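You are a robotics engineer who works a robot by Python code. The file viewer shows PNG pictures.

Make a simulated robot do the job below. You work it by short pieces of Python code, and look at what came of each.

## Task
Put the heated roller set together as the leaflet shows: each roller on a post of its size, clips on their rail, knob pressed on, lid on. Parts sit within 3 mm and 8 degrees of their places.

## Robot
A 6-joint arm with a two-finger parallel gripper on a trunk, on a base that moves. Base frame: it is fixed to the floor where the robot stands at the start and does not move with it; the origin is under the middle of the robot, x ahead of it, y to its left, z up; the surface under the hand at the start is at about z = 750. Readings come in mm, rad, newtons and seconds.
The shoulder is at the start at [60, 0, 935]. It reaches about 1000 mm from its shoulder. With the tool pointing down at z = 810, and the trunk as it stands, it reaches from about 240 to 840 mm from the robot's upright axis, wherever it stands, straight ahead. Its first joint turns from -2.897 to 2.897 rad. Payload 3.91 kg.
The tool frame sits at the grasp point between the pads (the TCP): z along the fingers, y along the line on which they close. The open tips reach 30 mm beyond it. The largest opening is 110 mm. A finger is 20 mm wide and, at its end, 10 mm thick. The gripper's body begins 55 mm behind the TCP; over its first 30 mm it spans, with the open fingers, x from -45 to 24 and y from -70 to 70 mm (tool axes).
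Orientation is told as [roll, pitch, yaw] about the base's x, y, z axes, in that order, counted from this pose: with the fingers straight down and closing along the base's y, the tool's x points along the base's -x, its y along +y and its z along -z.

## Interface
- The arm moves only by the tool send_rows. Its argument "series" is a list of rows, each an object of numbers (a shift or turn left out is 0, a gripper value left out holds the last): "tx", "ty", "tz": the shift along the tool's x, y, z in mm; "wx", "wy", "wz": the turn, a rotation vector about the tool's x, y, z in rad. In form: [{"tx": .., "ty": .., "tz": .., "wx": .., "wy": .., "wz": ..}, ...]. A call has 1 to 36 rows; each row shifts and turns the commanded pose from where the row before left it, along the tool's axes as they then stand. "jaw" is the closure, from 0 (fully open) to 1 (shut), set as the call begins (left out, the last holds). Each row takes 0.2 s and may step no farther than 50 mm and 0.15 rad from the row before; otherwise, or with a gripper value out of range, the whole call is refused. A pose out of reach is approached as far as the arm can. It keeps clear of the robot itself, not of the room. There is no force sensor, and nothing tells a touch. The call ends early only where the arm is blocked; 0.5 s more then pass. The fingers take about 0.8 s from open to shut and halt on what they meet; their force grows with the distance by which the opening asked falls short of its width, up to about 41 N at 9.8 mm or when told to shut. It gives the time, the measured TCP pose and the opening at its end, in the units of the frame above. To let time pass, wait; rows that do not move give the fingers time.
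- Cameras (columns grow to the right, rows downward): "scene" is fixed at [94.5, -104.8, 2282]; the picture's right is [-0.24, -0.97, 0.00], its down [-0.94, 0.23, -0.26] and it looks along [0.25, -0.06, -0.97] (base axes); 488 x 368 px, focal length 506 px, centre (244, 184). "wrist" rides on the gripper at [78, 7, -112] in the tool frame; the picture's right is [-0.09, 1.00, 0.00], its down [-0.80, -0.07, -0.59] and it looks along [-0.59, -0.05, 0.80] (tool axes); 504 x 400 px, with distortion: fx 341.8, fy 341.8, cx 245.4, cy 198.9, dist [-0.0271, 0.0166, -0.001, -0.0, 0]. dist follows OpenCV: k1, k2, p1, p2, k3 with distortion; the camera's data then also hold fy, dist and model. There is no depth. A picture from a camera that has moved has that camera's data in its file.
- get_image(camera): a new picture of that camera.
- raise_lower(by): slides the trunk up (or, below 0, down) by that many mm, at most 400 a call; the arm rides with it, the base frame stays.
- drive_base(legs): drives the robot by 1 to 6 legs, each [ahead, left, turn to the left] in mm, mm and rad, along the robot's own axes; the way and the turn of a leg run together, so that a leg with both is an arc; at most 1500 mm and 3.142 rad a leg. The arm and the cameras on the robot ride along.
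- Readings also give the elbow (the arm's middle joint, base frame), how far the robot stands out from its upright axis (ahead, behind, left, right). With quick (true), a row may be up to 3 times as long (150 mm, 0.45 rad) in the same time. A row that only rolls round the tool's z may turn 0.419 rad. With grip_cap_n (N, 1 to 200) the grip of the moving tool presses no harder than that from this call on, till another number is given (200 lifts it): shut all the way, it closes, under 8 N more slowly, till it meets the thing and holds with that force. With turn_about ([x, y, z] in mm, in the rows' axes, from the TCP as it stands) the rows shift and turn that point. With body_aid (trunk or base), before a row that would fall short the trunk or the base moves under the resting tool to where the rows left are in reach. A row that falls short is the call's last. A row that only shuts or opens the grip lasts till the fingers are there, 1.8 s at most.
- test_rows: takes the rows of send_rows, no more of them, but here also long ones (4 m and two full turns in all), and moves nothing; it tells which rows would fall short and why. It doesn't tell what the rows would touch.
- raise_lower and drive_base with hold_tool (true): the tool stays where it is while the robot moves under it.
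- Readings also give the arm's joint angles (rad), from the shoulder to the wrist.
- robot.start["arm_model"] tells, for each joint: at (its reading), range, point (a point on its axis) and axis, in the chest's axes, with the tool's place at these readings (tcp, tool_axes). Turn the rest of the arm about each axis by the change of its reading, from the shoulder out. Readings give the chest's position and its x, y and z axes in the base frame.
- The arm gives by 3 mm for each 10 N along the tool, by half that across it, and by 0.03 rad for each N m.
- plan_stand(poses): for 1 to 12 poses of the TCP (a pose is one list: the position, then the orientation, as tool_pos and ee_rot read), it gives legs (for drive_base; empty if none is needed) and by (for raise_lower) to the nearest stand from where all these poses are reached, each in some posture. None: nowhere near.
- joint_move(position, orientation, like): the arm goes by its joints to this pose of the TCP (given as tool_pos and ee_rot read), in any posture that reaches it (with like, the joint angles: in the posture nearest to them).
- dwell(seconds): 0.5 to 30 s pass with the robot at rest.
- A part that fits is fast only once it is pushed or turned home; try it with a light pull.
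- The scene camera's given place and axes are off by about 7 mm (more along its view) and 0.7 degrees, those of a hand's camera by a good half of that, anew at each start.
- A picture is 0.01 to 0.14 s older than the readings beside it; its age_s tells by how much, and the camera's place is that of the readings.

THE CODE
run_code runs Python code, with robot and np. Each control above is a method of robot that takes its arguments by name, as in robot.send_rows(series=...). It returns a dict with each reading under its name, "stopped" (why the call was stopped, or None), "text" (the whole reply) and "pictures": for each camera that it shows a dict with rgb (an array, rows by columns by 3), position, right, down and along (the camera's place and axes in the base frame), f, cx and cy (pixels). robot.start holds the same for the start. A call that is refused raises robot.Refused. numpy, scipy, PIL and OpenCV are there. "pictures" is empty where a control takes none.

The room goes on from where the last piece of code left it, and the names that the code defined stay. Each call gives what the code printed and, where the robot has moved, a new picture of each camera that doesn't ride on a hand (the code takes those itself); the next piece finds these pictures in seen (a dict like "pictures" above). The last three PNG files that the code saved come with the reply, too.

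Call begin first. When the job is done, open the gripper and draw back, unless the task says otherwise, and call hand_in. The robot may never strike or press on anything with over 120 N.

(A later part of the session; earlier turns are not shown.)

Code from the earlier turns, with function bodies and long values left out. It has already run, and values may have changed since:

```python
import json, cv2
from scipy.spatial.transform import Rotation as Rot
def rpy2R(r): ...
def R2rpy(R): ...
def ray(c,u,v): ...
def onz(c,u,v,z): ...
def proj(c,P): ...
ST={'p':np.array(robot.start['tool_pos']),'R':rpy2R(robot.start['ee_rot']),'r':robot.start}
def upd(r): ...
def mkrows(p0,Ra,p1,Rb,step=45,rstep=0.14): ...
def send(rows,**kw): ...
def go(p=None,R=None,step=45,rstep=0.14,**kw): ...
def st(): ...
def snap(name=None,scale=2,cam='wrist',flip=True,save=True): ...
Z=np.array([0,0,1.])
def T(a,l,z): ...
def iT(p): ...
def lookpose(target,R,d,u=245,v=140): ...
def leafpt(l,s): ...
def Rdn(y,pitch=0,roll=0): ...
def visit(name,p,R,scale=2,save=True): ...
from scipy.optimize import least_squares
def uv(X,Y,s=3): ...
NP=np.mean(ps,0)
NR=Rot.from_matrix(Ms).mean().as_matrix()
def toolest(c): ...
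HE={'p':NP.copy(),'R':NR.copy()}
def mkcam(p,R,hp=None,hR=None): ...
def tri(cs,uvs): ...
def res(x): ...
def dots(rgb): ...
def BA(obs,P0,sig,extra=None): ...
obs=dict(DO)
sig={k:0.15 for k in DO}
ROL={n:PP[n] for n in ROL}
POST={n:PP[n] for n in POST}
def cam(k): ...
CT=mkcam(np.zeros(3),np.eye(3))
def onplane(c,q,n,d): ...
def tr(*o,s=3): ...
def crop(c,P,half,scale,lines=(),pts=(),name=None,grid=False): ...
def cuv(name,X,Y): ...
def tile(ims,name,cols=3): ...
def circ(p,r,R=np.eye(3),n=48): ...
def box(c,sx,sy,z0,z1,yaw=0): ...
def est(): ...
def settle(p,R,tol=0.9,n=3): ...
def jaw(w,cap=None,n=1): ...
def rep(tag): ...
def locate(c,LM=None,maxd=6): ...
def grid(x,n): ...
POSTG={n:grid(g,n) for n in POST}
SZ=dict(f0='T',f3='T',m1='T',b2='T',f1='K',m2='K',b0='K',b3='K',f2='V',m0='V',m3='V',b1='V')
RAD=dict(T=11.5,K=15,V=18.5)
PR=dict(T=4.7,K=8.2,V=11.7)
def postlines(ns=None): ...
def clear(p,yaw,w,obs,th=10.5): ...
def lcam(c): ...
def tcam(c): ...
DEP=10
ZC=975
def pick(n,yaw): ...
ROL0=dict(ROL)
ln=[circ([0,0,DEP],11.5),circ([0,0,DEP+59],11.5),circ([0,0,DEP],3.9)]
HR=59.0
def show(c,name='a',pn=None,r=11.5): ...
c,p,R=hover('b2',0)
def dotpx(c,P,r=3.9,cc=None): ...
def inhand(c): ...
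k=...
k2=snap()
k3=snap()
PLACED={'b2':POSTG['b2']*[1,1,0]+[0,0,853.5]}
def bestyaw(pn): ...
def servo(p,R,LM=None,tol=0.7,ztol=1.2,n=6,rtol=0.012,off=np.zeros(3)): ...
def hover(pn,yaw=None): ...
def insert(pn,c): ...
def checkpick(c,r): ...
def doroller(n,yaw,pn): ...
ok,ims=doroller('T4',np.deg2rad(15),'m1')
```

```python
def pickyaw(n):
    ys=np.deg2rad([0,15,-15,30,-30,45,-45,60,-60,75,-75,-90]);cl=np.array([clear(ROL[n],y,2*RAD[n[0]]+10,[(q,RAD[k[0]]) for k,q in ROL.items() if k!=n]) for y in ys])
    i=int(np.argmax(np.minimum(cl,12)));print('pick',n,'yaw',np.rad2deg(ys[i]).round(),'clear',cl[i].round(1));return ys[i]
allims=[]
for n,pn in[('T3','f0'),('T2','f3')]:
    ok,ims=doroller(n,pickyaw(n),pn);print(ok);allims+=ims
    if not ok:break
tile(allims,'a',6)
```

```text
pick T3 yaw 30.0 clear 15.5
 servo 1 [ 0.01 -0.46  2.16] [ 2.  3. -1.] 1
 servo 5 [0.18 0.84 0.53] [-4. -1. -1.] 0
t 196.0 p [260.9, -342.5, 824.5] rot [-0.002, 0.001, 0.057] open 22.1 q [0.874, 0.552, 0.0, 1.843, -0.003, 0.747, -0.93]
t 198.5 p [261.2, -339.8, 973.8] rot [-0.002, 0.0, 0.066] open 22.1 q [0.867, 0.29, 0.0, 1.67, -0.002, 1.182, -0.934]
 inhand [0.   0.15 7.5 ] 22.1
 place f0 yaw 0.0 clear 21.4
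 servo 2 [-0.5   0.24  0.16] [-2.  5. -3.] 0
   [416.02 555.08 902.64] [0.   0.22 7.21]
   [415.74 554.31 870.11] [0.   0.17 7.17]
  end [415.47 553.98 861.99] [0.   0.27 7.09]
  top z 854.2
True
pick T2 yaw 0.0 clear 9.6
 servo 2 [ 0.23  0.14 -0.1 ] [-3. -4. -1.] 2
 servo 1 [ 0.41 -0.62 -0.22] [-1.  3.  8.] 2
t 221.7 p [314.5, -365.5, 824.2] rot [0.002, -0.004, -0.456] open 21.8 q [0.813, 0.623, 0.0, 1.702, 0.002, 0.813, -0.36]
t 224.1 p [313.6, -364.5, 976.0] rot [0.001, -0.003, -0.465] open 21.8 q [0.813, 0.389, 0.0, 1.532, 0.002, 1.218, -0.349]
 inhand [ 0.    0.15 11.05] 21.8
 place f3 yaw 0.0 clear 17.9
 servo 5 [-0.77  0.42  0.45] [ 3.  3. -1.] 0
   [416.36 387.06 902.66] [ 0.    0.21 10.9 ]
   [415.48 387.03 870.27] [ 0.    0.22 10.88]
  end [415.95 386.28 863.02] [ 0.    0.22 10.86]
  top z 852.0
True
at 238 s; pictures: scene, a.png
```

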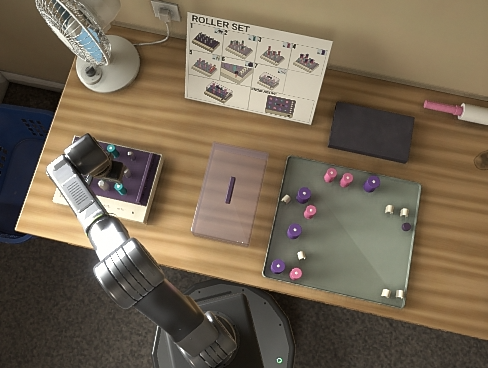

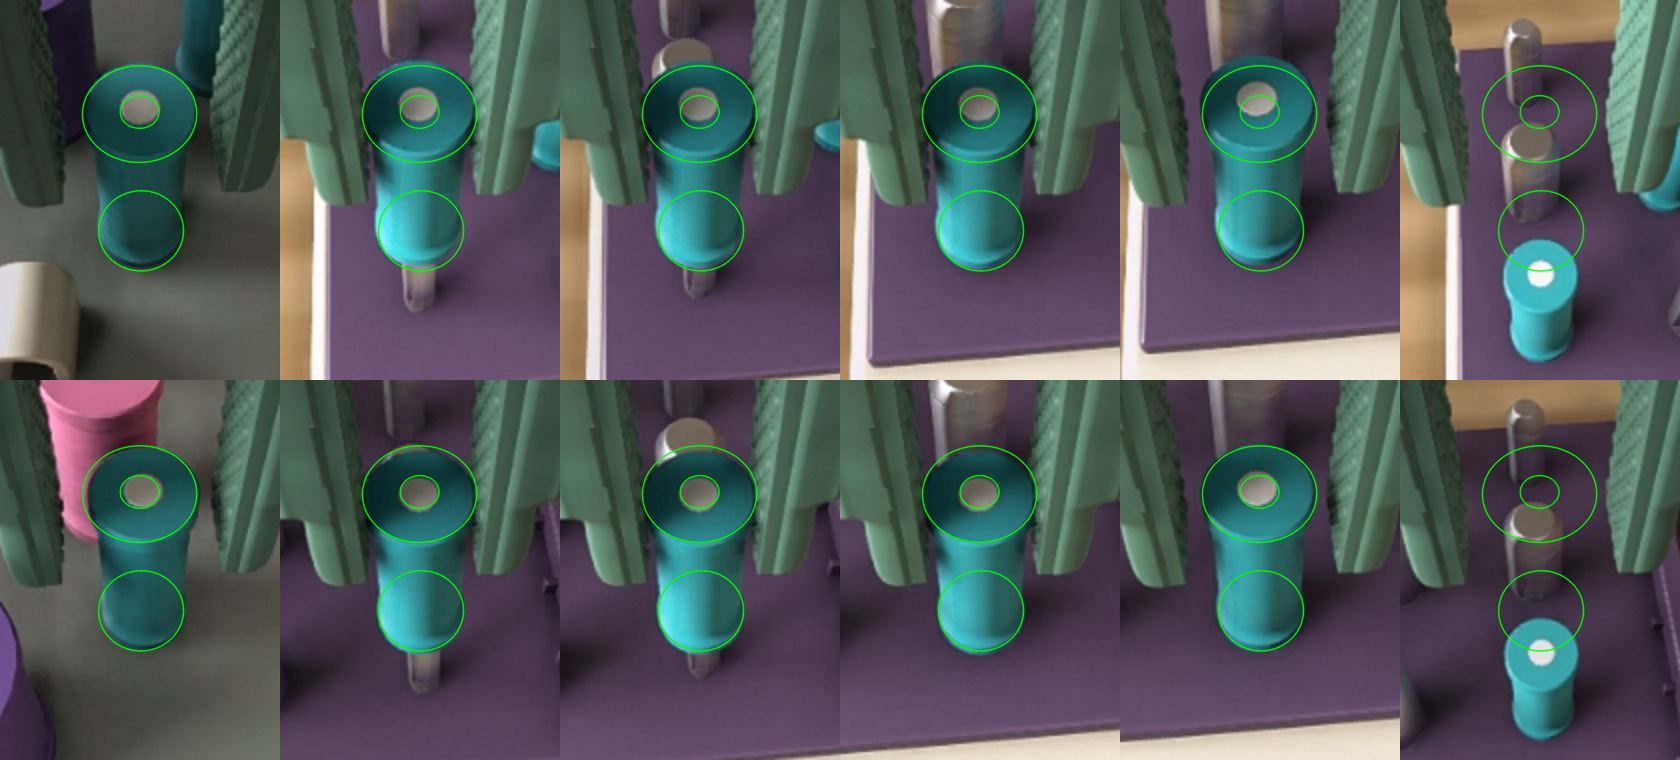

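```python
def locate(c,LM=None,maxd=7):
    LM=ROL if LM is None else LM
    p,R=toolest(c);cc=mkcam(p,R);ds=dots(c['rgb']);Ps=[];qs=[];ns=[]
    for n,P in LM.items():
        q=proj(cc,P)[0];f=False
        for d in ds:
            if np.linalg.norm(d[0]-q)<maxd:
                ar=cv2.contourArea(proj(cc,circ(P,3.9)).astype(np.float32))
                if 0.9<d[1]/ar<1.3: Ps.append(P);qs.append(d[0]);ns.append(n);f=True
        if not f and np.linalg.norm((P-p)[:2])<5:
            d=dotpx(c,P,cc=cc)
            if d is not None and np.linalg.norm(d-q)<maxd: Ps.append(P);qs.append(d);ns.append(n)
    while True:
        if not Ps: return p,R,ns,0
        def f(x):
            return np.concatenate([((proj(mkcam(p+x[:3],R@Rot.from_rotvec(x[3:]/1000).as_matrix()),np.array(Ps))-np.array(qs))/0.2).ravel(),x[:3]/0.6,x[3:]/1.5])
        s=least_squares(f,np.zeros(6),loss='soft_l1',f_scale=2);x=s.x
        e=np.linalg.norm(s.fun[:-6].reshape(-1,2),axis=1)*0.2
        if e.max()<0.8 or len(Ps)<3: break
        i=int(e.argmax());print('  outlier',ns[i],e[i].round(1));Ps.pop(i);qs.pop(i);ns.pop(i)
    return p+x[:3],R@Rot.from_rotvec(x[3:]/1000).as_matrix(),ns,e.max()
allims=[]
for n,pn in[('K1','b0'),('K2','b3')]:
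    ok,ims=doroller(n,pickyaw(n),pn);print(ok);allims+=ims
    if not ok:break
tile(allims,'a',6)
```

```text
pick K1 yaw 0.0 clear 17.8
 servo 1 [-0.76 -0.09 -0.51] [-1. -0. -0.] 1
 servo 2 [ 0.63 -0.14 -0.23] [-1. -0.  0.] 1
t 246.8 p [348.9, -373.3, 823.8] rot [0.002, 0.004, -0.466] open 29.2 q [0.771, 0.67, 0.0, 1.613, -0.002, 0.86, -0.307]
t 249.2 p [351.2, -370.4, 976.4] rot [0.002, 0.004, -0.466] open 29.2 q [0.768, 0.447, 0.0, 1.447, 0.0, 1.251, -0.304]
 inhand [ 0.    0.13 10.62] 29.2
 place b0 yaw 0.0 clear 14.4
 servo 2 [ 0.47 -0.01 -0.35] [-5.  6. -1.] 0
   [523.4  553.75 902.98] [ 0.    0.12 10.54]
   [523.69 553.39 872.01] [ 0.    0.12 10.58]
  end [523.65 554.63 861.66] [ 0.    0.11 10.56]
  top z 855.3
True
pick K2 yaw 45.0 clear 16.7
 servo 1 [ 0.29  0.01 -1.01] [ 7. -2. -4.] 1
 servo 1 [-0.21  0.26 -0.58] [-5.  2. -3.] 1
t 272.5 p [182.0, -282.8, 823.5] rot [-0.003, -0.001, 0.326] open 28.9 q [0.949, 0.412, 0.0, 2.093, 0.0, 0.634, -1.276]
t 275.0 p [181.6, -280.3, 973.2] rot [-0.004, -0.004, 0.316] open 28.9 q [0.946, 0.086, 0.0, 1.895, 0.002, 1.155, -1.264]
 inhand [ 0.    0.15 10.45] 28.9
 place b3 yaw 0.0 clear 14.6
 servo 1 [-0.04  0.45 -0.32] [-3.  3.  0.] 0
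   [523.33 385.32 902.37] [ 0.    0.11 10.64]
   [523.46 385.02 868.86] [ 0.    0.1  10.66]
  end [522.29 386.55 863.02] [ 0.    0.11 10.64]
  top z 852.9
True
at 287 s; pictures: scene, a.png
```

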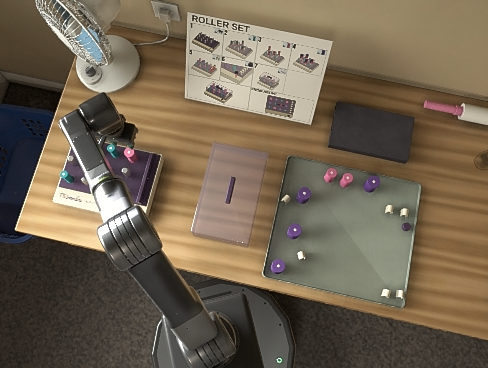

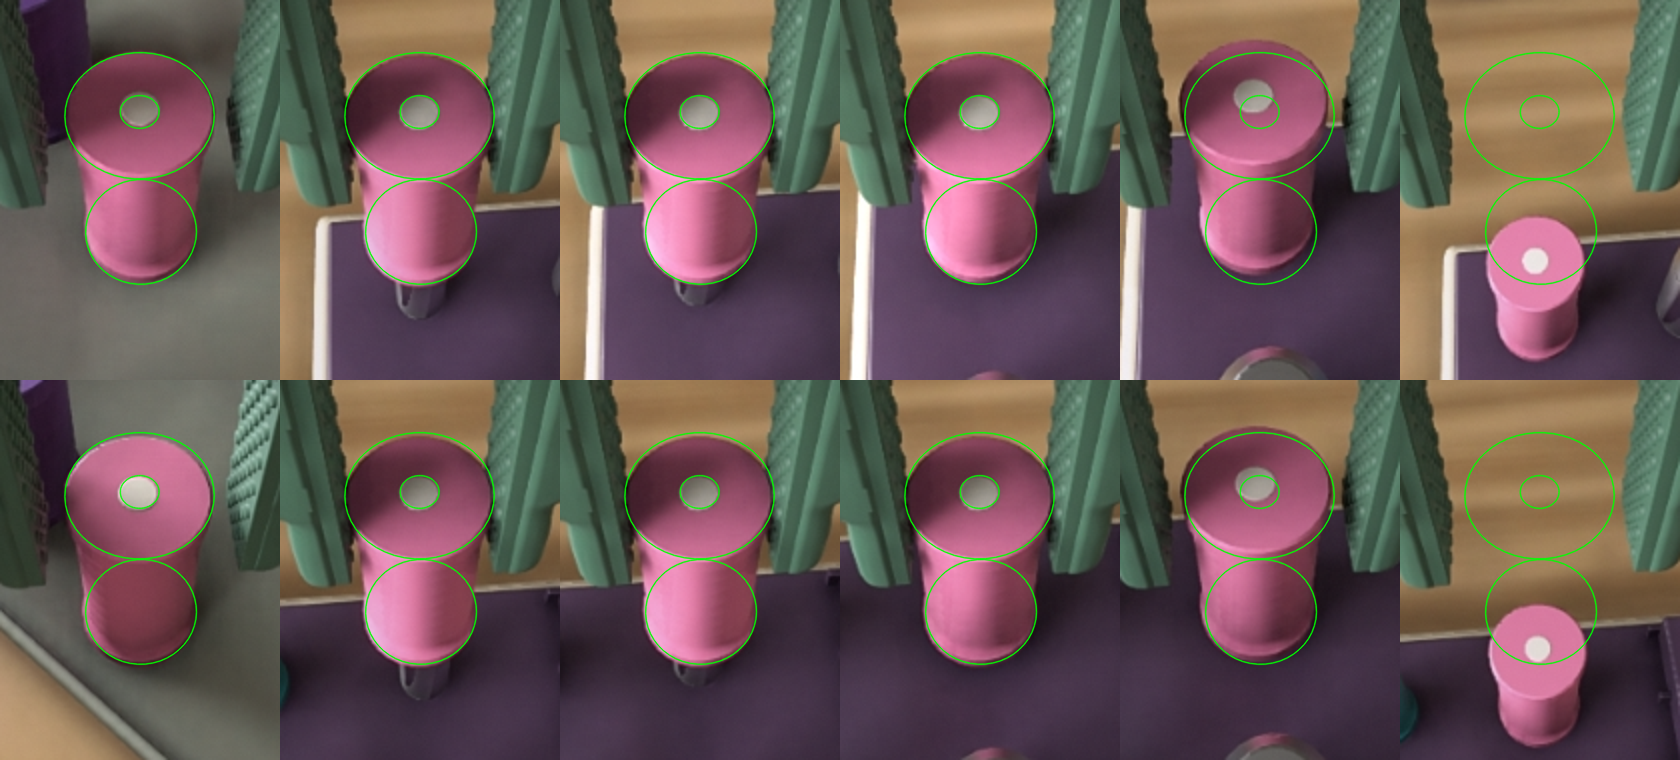

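```python
allims=[]
for n,pn in[('K3','m2'),('K4','f1')]:
    ok,ims=doroller(n,pickyaw(n),pn);print(ok);allims+=ims
    if not ok:break
tile(allims,'a',6)
if ok:
    R=Rdn(0,0.2);visit('v0',lookpose(T(470,460,830),R,330,v=115),R)
```

```text
pick K3 yaw 45.0 clear 13.7
 servo 1 [-0.03  0.11 -0.84] [-1. -0. -1.] 2
 servo 2 [ 0.51 -0.4   0.66] [-1. -1. -0.] 1
t 296.2 p [445.5, -464.0, 822.7] rot [0.003, 0.005, 0.32] open 29.1 q [0.768, 0.897, 0.0, 1.162, -0.002, 1.086, -1.087]
t 298.7 p [444.2, -465.6, 974.7] rot [-0.003, -0.003, 0.321] open 29.1 q [0.771, 0.731, 0.0, 1.004, 0.003, 1.403, -1.093]
 inhand [0.   0.14 9.88] 29.1
 place m2 yaw 0.0 clear 14.4
 servo 1 [ 0.33 -0.71  0.68] [ 0. -5.  4.] 0
   [470.13 443.11 904.96] [ 0.    0.13 10.11]
   [470.68 444.24 872.94] [ 0.    0.14 10.09]
  end [470.1  444.43 862.  ] [ 0.    0.14 10.09]
  top z 852.2
True
pick K4 yaw 0.0 clear 29.0
 servo 0 [0.72 0.07 0.14] [-2. -2.  1.] 1
 servo 1 [-0.54  0.03  0.05] [-1. -2.  2.] 1
t 319.3 p [418.0, -508.9, 824.5] rot [0.002, 0.0, -0.462] open 28.7 q [0.85, 0.93, 0.0, 1.093, 0.0, 1.121, -0.387]
t 321.9 p [420.4, -504.5, 976.6] rot [0.002, 0.002, -0.462] open 28.7 q [0.845, 0.771, 0.0, 0.929, 0.0, 1.442, -0.382]
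 inhand [0.   0.23 9.65] 28.7
 place f1 yaw 0.0 clear 14.4
 servo 1 [-0.15 -0.18 -0.41] [ 0.  7. -1.] 0
   [414.36 499.84 902.61] [0.   0.22 9.46]
   [416.16 499.36 870.12] [0.   0.18 9.47]
  end [415.85 499.04 861.75] [0.   0.18 9.47]
  top z 852.7
True
t 336.5 p [621.6, 208.9, 1029.0] rot [0.0, 0.199, -0.456] open 37.6 q [-0.412, 0.761, 0.0, 0.782, 0.154, 1.726, 0.881]
at 336 s; pictures: scene, a.png, v0.png
```

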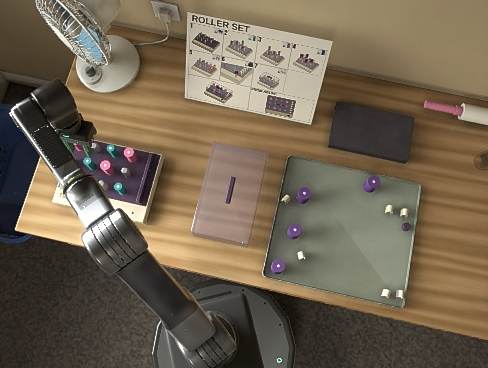

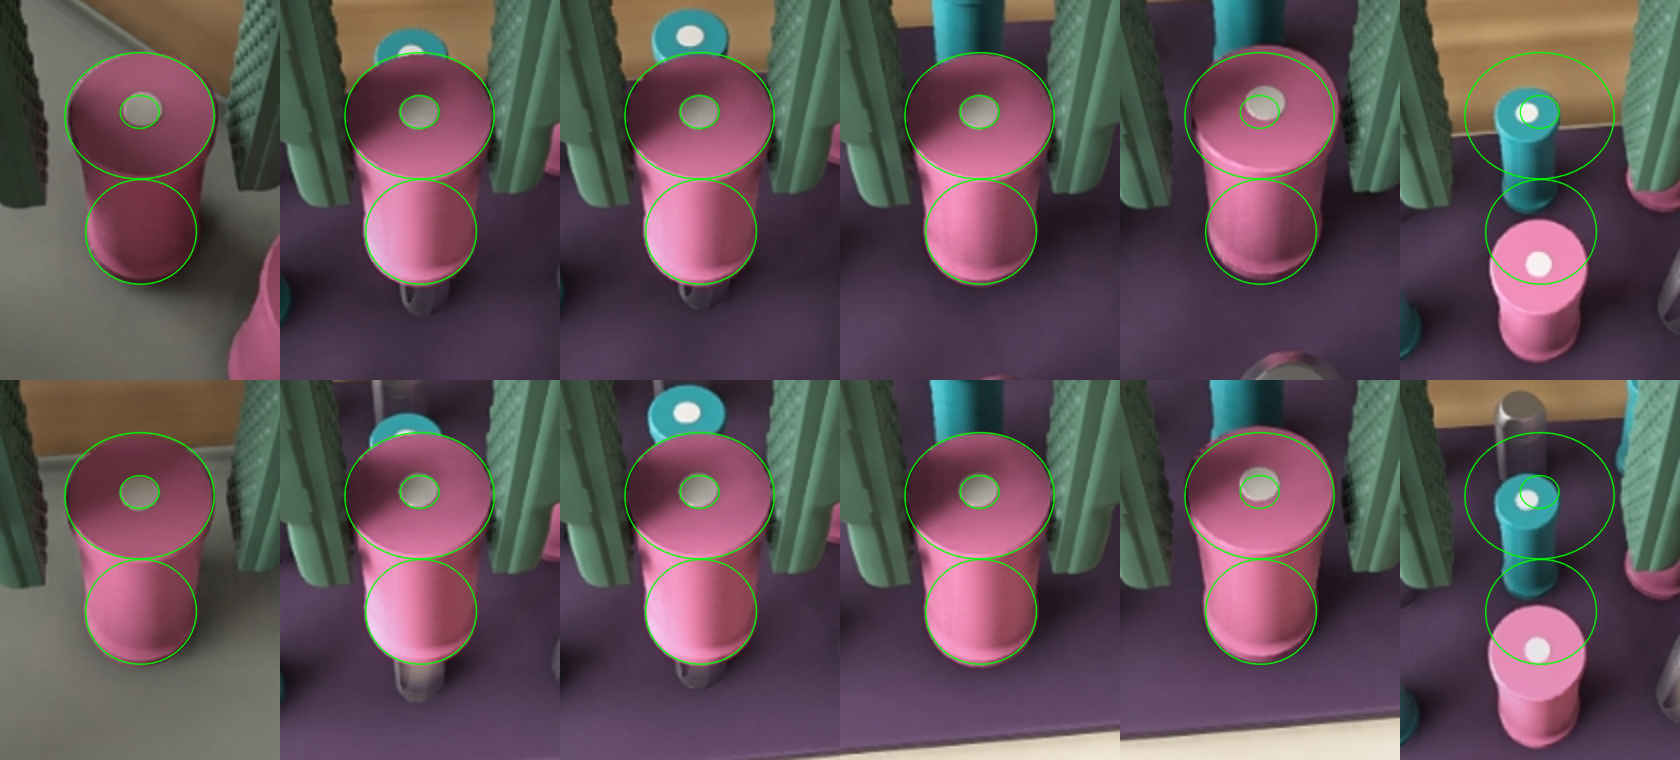

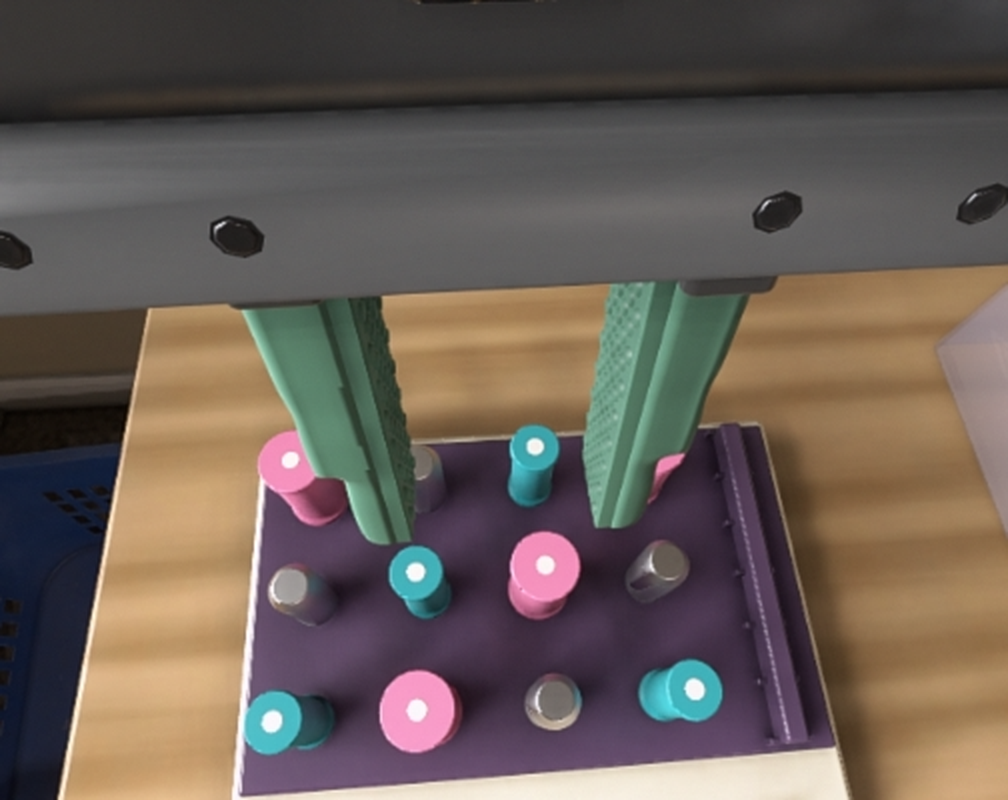

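```python
allims=[]
for n,pn in[('V1','b1'),('V2','m0')]:
    ok,ims=doroller(n,pickyaw(n),pn);print(ok);allims+=ims
    if not ok:break
tile(allims,'a',6)
```

```text
pick V1 yaw 0.0 clear 87.8
 servo 2 [-0.73 -0.09  0.46] [ 3.  2. -4.] 1
 servo 1 [ 0.37 -0.16 -1.  ] [-2. -1.  3.] 1
t 346.8 p [403.0, -369.2, 823.5] rot [-0.001, 0.003, -0.46] open 36.8 q [0.691, 0.719, 0.0, 1.515, -0.002, 0.911, -0.229]
t 349.5 p [402.8, -366.6, 975.5] rot [0.0, 0.003, -0.46] open 36.8 q [0.688, 0.511, 0.0, 1.354, -0.002, 1.278, -0.227]
 inhand [ 0.    0.13 10.42] 36.8
 place b1 yaw 45.0 clear 15.0
 servo 0 [-0.12 -0.46 -0.72] [-6. -1.  2.] 0
   [523.59 498.82 901.1 ] [ 0.    0.21 10.17]
   [522.78 498.25 868.98] [ 0.    0.19 10.2 ]
  end [523.1  498.92 863.38] [ 0.    0.19 10.17]
  top z 852.8
True
pick V2 yaw 0.0 clear 85.0
 servo 1 [ 0.37 -0.47 -0.24] [-4. -2.  3.] 1
 servo 2 [-0.17 -0.08  0.67] [-1.  1. -3.] 1
t 371.5 p [303.3, -311.6, 823.1] rot [0.0, 0.0, -0.467] open 37.2 q [0.742, 0.548, 0.0, 1.848, 0.002, 0.744, -0.276]
t 374.1 p [304.1, -310.1, 976.0] rot [-0.001, 0.003, -0.468] open 37.2 q [0.737, 0.284, 0.0, 1.669, 0.0, 1.19, -0.271]
 inhand [ 0.   -0.08 11.05] 37.2
False
at 374 s; pictures: scene, a.png
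```

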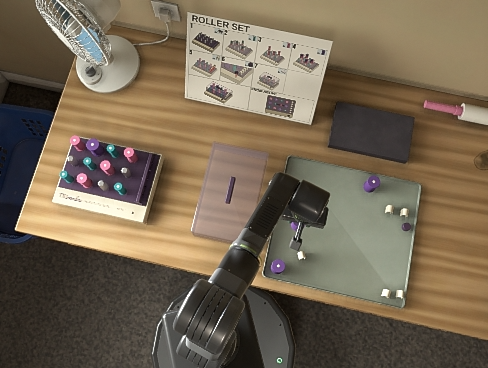

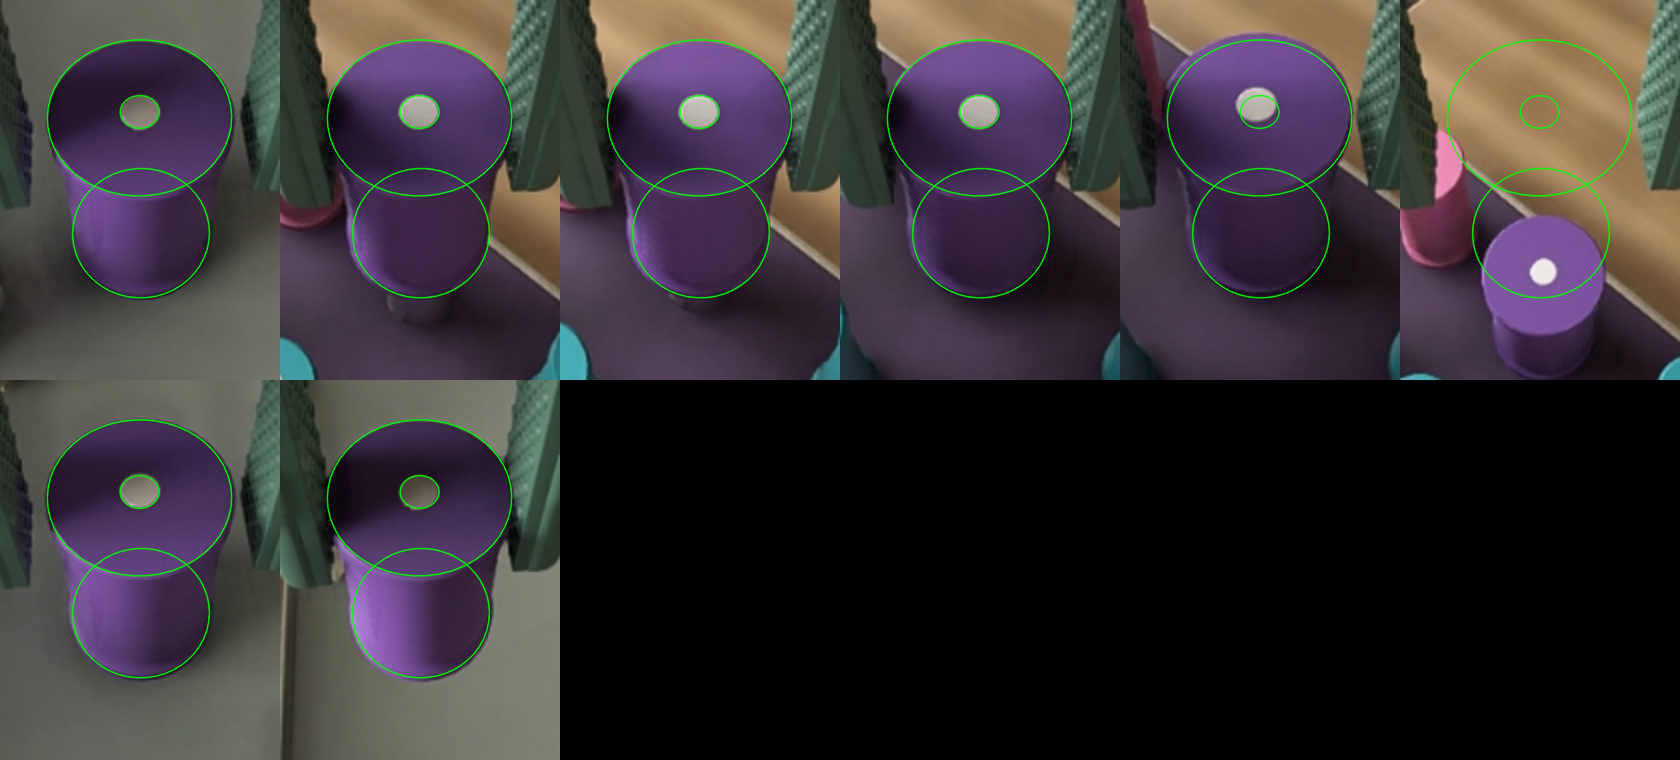

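```python
def checkpick(c,r):
    h=inhand(c);o=ST['r']['opening'];print(' inhand',h,o)
    return h is not None and abs(h[2]-DEP)<3.5 and abs(h[1])<1.2 and abs(o-(2*r-0.7))<1.6
c=hover('m0');ok,allims=insert('m0',c);allims=[allims[0]]+allims
for n,pn in[('V3','m3'),('V4','f2')]:
    if not ok:break
    ok,ims=doroller(n,pickyaw(n),pn);print(ok);allims+=ims
tile(allims,'a',6)
```

```text
place m0 yaw 0.0 clear 11.1
 servo 3 [0.18 0.15 0.55] [-1.  3. -2.] 0
   [469.8  554.92 901.5 ] [ 0.    0.28 10.11]
   [470.38 554.56 871.38] [ 0.    0.3  10.11]
  end [470.62 554.01 862.07] [ 0.    0.27 10.06]
  top z 849.4
pick V3 yaw 0.0 clear 99
 servo 1 [ 0.5   0.42 -1.01] [-2.  4. -1.] 1
 servo 3 [ 0.22 -0.3  -0.18] [ 8. -1. -0.] 1
t 398.6 p [214.4, -237.6, 824.9] rot [0.005, 0.001, -0.463] open 36.1 q [0.763, 0.375, 0.0, 2.155, 0.003, 0.613, -0.302]
t 401.0 p [215.7, -239.3, 975.2] rot [0.003, 0.003, -0.464] open 36.1 q [0.759, 0.037, 0.0, 1.936, 0.002, 1.173, -0.297]
 inhand [ 0.    0.22 10.58] 36.1
 place m3 yaw 45.0 clear 13.4
 servo 1 [-0.14 -0.28 -1.01] [-4.  0.  0.] 0
   [470.07 387.86 901.34] [ 0.    0.27 10.38]
   [470.03 386.54 869.54] [ 0.    0.26 10.36]
  end [470.37 387.   862.14] [ 0.    0.2  10.48]
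  top z 851.9
True
pick V4 yaw 0.0 clear 99
 servo 0 [-0.49  0.4  -1.  ] [ 1. -1.  1.] 1
 servo 0 [ 0.23 -0.62 -0.39] [ 2. -2.  2.] 1
t 420.7 p [388.9, -578.3, 823.6] rot [0.001, 0.006, -0.471] open 37.1 q [0.955, 1.023, 0.0, 0.899, -0.002, 1.222, -0.483]
t 423.4 p [390.6, -576.9, 974.7] rot [-0.004, -0.004, -0.461] open 37.1 q [0.951, 0.881, 0.0, 0.737, -0.002, 1.517, -0.487]
 inhand [0.   0.31 9.28] 37.1
 place f2 yaw 45.0 clear 13.4
 servo 1 [0.2  0.26 0.94] [ 2. -0. -1.] 0
   [414.58 443.11 902.52] [0.   0.33 8.91]
   [415.12 442.73 871.23] [0.   0.3  9.07]
  end [416.05 442.82 862.3 ] [0.   0.3  9.07]
  top z 854.8
True
at 436 s; pictures: scene, a.png
```

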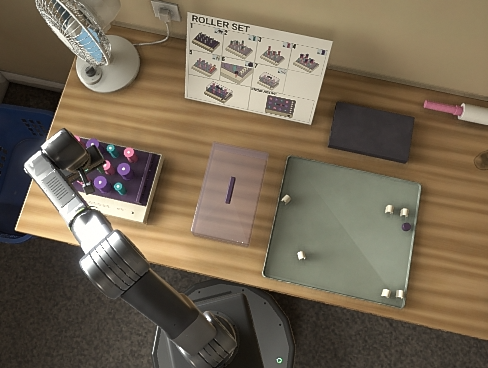

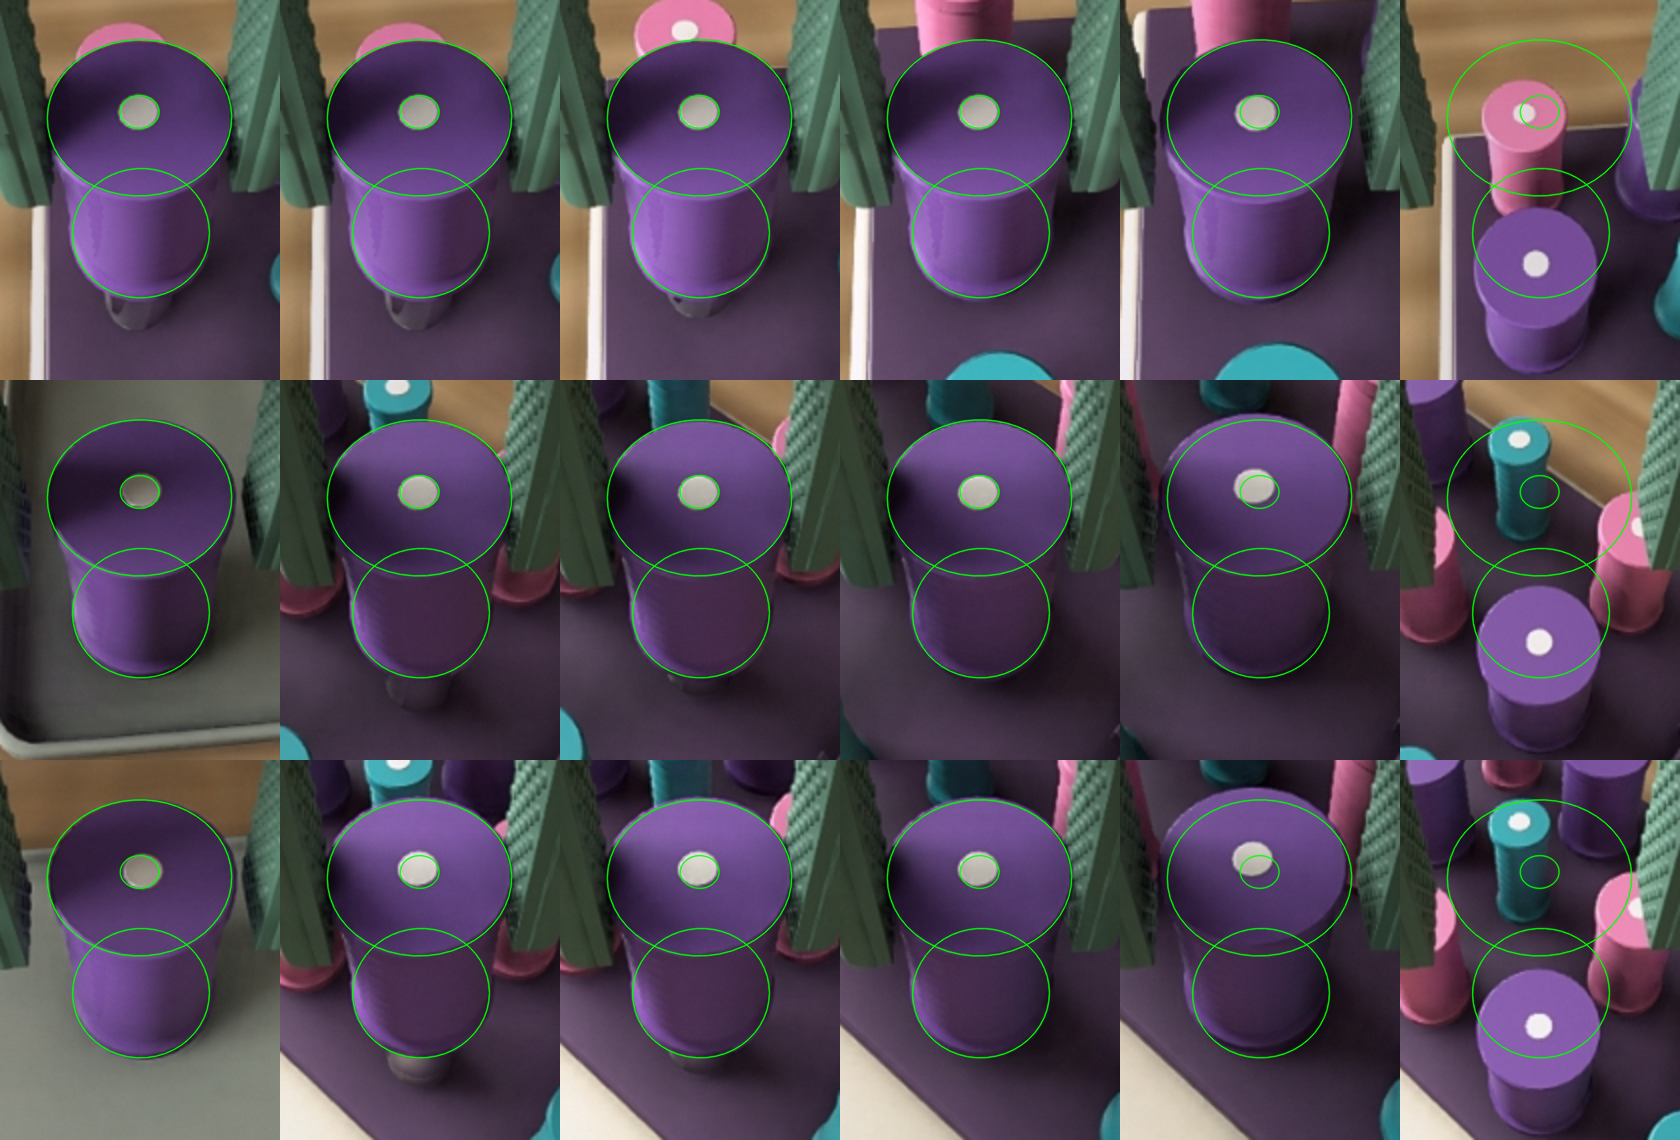

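```python
go(ST['p']*[1,1,0]+[0,0,980],jaw=0.0)
VV=[('v1',0,0.1,T(470,450,850),300),('v2',1.57,0,T(470,430,850),300),('v3',-1.57,0,T(470,450,850),300),('v4',3.1,0,T(450,420,850),300),
    ('r0',3.1,0,T(400,345,805),235),('r1',1.57,-0.3,T(410,335,805),230),('r2',1.57,-0.3,T(500,335,805),230),('r3',0,-0.35,T(400,345,805),235),('r4',0,0.35,T(400,345,805),235),('r5',0,0.35,T(500,345,805),235)]
for n,y,pt,tg,d in VV:
    R=Rdn(y,pt);p=lookpose(tg,R,d,v=120)
    tips=[p+R@np.array([0,s*65,30]) for s in(1,-1)]
    print(n,iT(p),[iT(t).round() for t in tips])
```

```text
v1 [ 445.47  455.02 1017.74] [array([442., 520., 988.]), array([442., 390., 988.])]
v2 [ 464.94  388.85 1014.45] [array([400., 389., 984.]), array([530., 389., 984.])]
v3 [ 474.99  491.15 1014.45] [array([540., 491., 984.]), array([410., 491., 984.])]
v4 [ 490.91  413.27 1014.45] [array([488., 348., 984.]), array([494., 478., 984.])]
r0 [415.25 341.96 909.84] [array([413., 277., 880.]), array([418., 407., 880.])]
r1 [407.77 292.59 896.82] [array([343., 302., 868.]), array([473., 301., 868.])]
r2 [497.77 292.59 896.82] [array([433., 302., 868.]), array([563., 301., 868.])]
r3 [349.61 347.4  898.21] [array([360., 412., 870.]), array([360., 282., 870.])]
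r4 [421.51 347.4  908.75] [array([411., 412., 881.]), array([411., 282., 881.])]
r5 [521.51 347.4  908.75] [array([511., 412., 881.]), array([511., 282., 881.])]
at 438 s; pictures: scene
```

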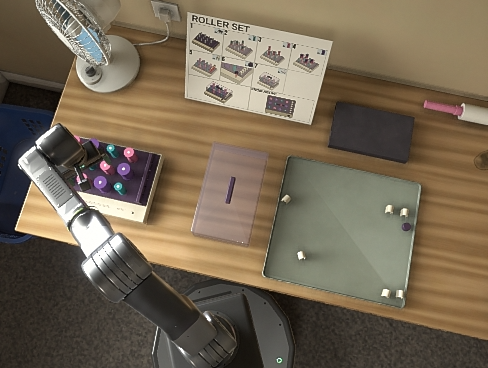

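```python
for n,y,pt,tg,d in [VV[i] for i in(0,2,0,1,3,4,5,6,7,8,9)]:
    R=Rdn(y,pt);p=lookpose(tg,R,d,v=120)
    if p[2]<950:
        if ST['p'][2]<940: go(ST['p']+40*Z)
        go(p+40*Z,R)
    visit(n,p,R,save=False)
go(ST['p']+60*Z)
PL0=dict(PLACED);obs2={}
for k in [v[0] for v in VV]:
    c=cam(k);ds=dots(c['rgb']);obs2[k]={}
    for n,p in PLACED.items():
        q=proj(c,p)[0];ar=cv2.contourArea(proj(c,circ(p,3.9)).astype(np.float32))
        for d in ds:
            if np.linalg.norm(d[0]-q)<6 and 0.9<d[1]/ar<1.3: obs2[k]['P'+n]=d[0]
    print(k,len(obs2[k]));sig[k]=0.15
he2,PP2,DV2=BA({**obs,**obs2},{**ROL0,**POST,**{'P'+n:p for n,p in PLACED.items()}},sig)
for n in PLACED:print(n,iT(PP2['P'+n]),iT(PP2['P'+n]-POSTG[n]))
tile([crop(k,(252,125),(200,120),2) for k in['v1','r0','r1','r2','r3','r4']],'a',2)
```

```text
t 439.9 p [601.3, 208.8, 1021.0] rot [0.003, 0.098, -0.465] open 109.6 q [-0.452, 0.679, 0.0, 0.949, 0.08, 1.567, 0.915]
t 443.2 p [642.9, 224.4, 1014.0] rot [-0.001, -0.003, -2.041] open 109.6 q [-0.471, 0.764, 0.0, 0.836, 0.0, 1.545, 2.512]
t 446.5 p [602.9, 208.1, 1016.4] rot [0.004, 0.099, -0.459] open 109.6 q [-0.449, 0.686, 0.0, 0.948, 0.079, 1.564, 0.906]
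t 449.9 p [590.3, 140.3, 1014.5] rot [-0.001, 0.005, 1.103] open 109.6 q [-0.379, 0.579, 0.0, 1.136, -0.005, 1.428, -0.723]
t 453.0 p [623.8, 149.3, 1015.1] rot [-0.001, 0.002, 2.631] open 109.6 q [-0.37, 0.658, 0.0, 1.009, 0.0, 1.473, -2.264]
t 455.2 p [525.6, 121.0, 911.4] rot [0.002, -0.002, 2.641] open 109.6 q [-0.389, 0.546, 0.0, 1.506, 0.0, 1.091, -2.251]
t 460.7 p [494.9, 78.7, 898.0] rot [-0.005, -0.296, 1.107] open 109.6 q [-0.215, 0.435, 0.0, 1.7, 0.307, 0.838, -1.077]
t 463.5 p [576.8, 38.5, 897.6] rot [0.003, -0.304, 1.102] open 109.6 q [-0.094, 0.588, 0.0, 1.457, 0.316, 0.956, -1.176]
t 468.7 p [465.5, 154.8, 895.5] rot [-0.005, -0.353, -0.466] open 109.6 q [-0.644, 0.429, 0.0, 1.885, -0.485, 0.728, 1.461]
t 472.2 p [530.0, 121.4, 908.2] rot [0.003, 0.351, -0.463] open 109.6 q [-0.283, 0.675, 0.0, 1.295, 0.239, 1.435, 0.682]
t 475.8 p [622.3, 78.8, 906.9] rot [0.002, 0.345, -0.464] open 109.6 q [-0.176, 0.85, 0.0, 0.986, 0.206, 1.583, 0.613]
v1 12
v2 12
v3 9
v4 11
r0 4
r1 0
r2 0
r3 3
r4 2
r5 3
cost 76.45060111455743 630 he [-4.03 -2.81  5.5  -0.05 -7.59 -9.64] [0.3  0.27 0.76 0.76 1.09 1.29]
b2 [523.62 444.06 852.14] [0.15 1.29 9.74]
m1 [469.51 499.63 852.26] [-0.35  1.23  9.86]
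f0 [415.15 555.86 852.32] [-1.08  1.83  9.92]
f3 [415.18 388.29 852.22] [-0.84  0.95  9.82]
b0 [523.71 556.   852.15] [0.1  2.1  9.75]
b3 [523.18 387.49 852.12] [-0.22  0.28  9.72]
m2 [468.92 444.14 852.21] [-0.86  1.3   9.81]
f1 [415.47 499.65 852.39] [-0.7   1.18  9.99]
b1 [522.79 499.8  852.22] [-0.76  1.47  9.82]
m0 [469.73 555.48 852.28] [-0.19  1.51  9.88]
m3 [469.99 387.68 852.19] [0.28 0.4  9.79]
f2 [415.69 443.33 852.23] [-0.4   0.42  9.83]
at 477 s; pictures: scene, a.png
```

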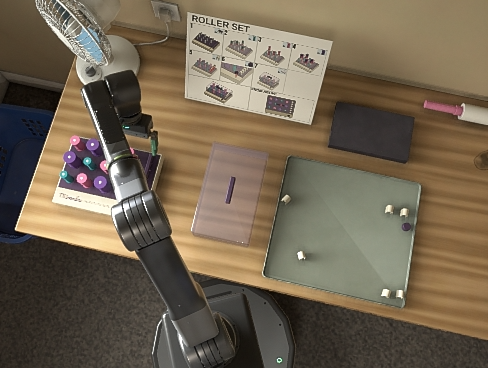

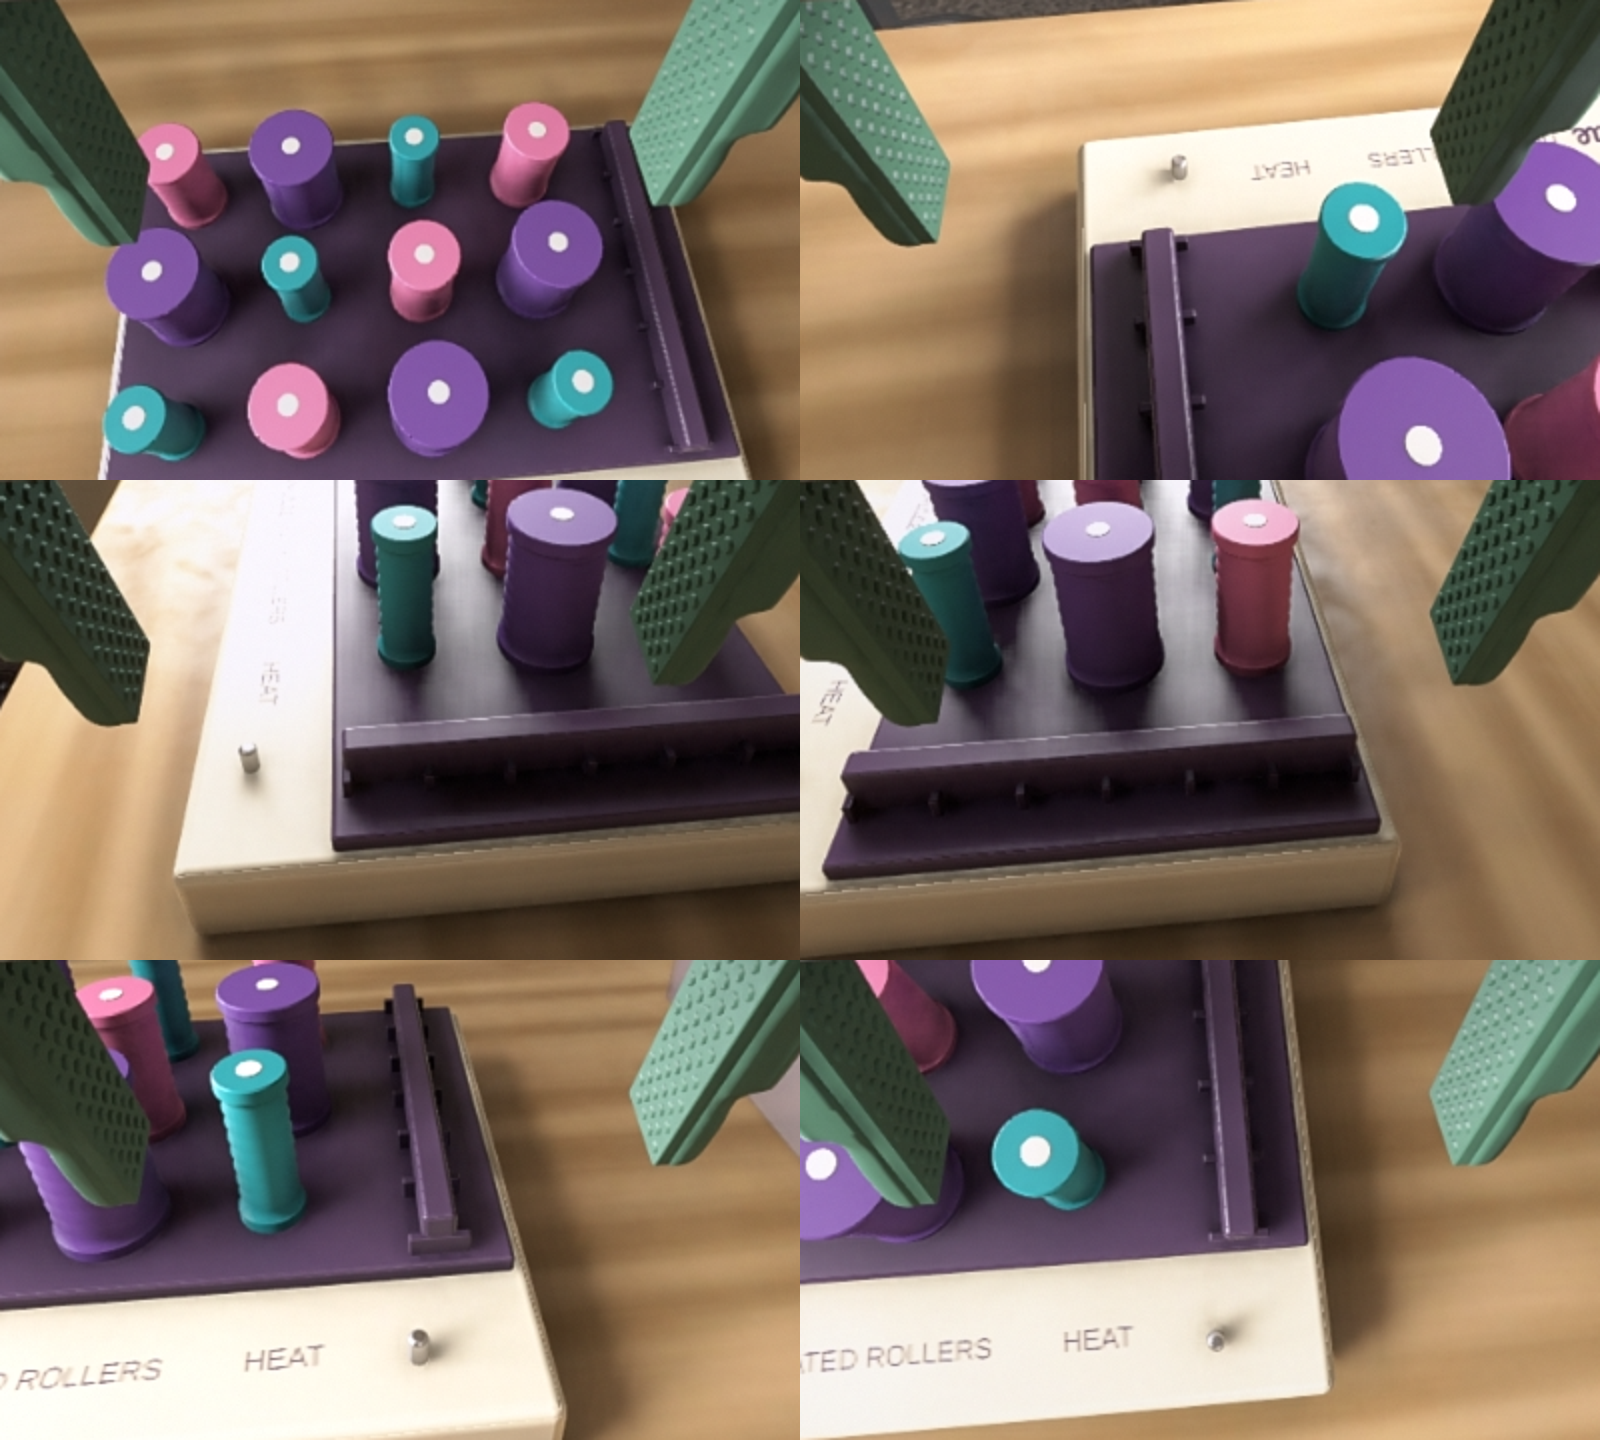

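```python
HE['p']=NP+he2[:3];HE['R']=NR@Rot.from_rotvec(he2[3:6]/1000).as_matrix();DV=DV2;CT=mkcam(np.zeros(3),np.eye(3))
LMU={n:PP2['P'+n] for n in PLACED}
def gam(im,g=0.6): return (255*(im/255.)**g).astype(np.uint8)
def gcam(k,g=0.55):
    c=cam(k) if isinstance(k,str) else dict(k);c['rgb']=gam(c['rgb'],g);return c
def raillines(l0=332.6,a0=469.7,pitch=26,zd=792.5,zt=809.5,w=11):
    o=box(T(a0,l0,0),6*pitch+2,w,zd,zt)
    for i in range(7): o+=[(x,(255,255,0)) for x in box(T(a0+(i-3)*pitch,l0,0),2,22,zd,zd+6)[1:2]]
    return o
a=crop(gcam('r0'),T(410,333,800),(50,85),5,lines=raillines())
b=crop(gcam('r3'),T(420,333,800),(50,85),5,lines=raillines())
c=crop(gcam('r4'),T(420,333,800),(50,85),5,lines=raillines())
d=crop(gcam('r5'),T(510,333,800),(50,85),5,lines=raillines())
tile([a,b,c,d],'a',4)
crop(gcam('r2'),T(470,333,800),(150,45),6,lines=raillines(),name='b');
```

```text
at 477 s; pictures: a.png, b.png
```

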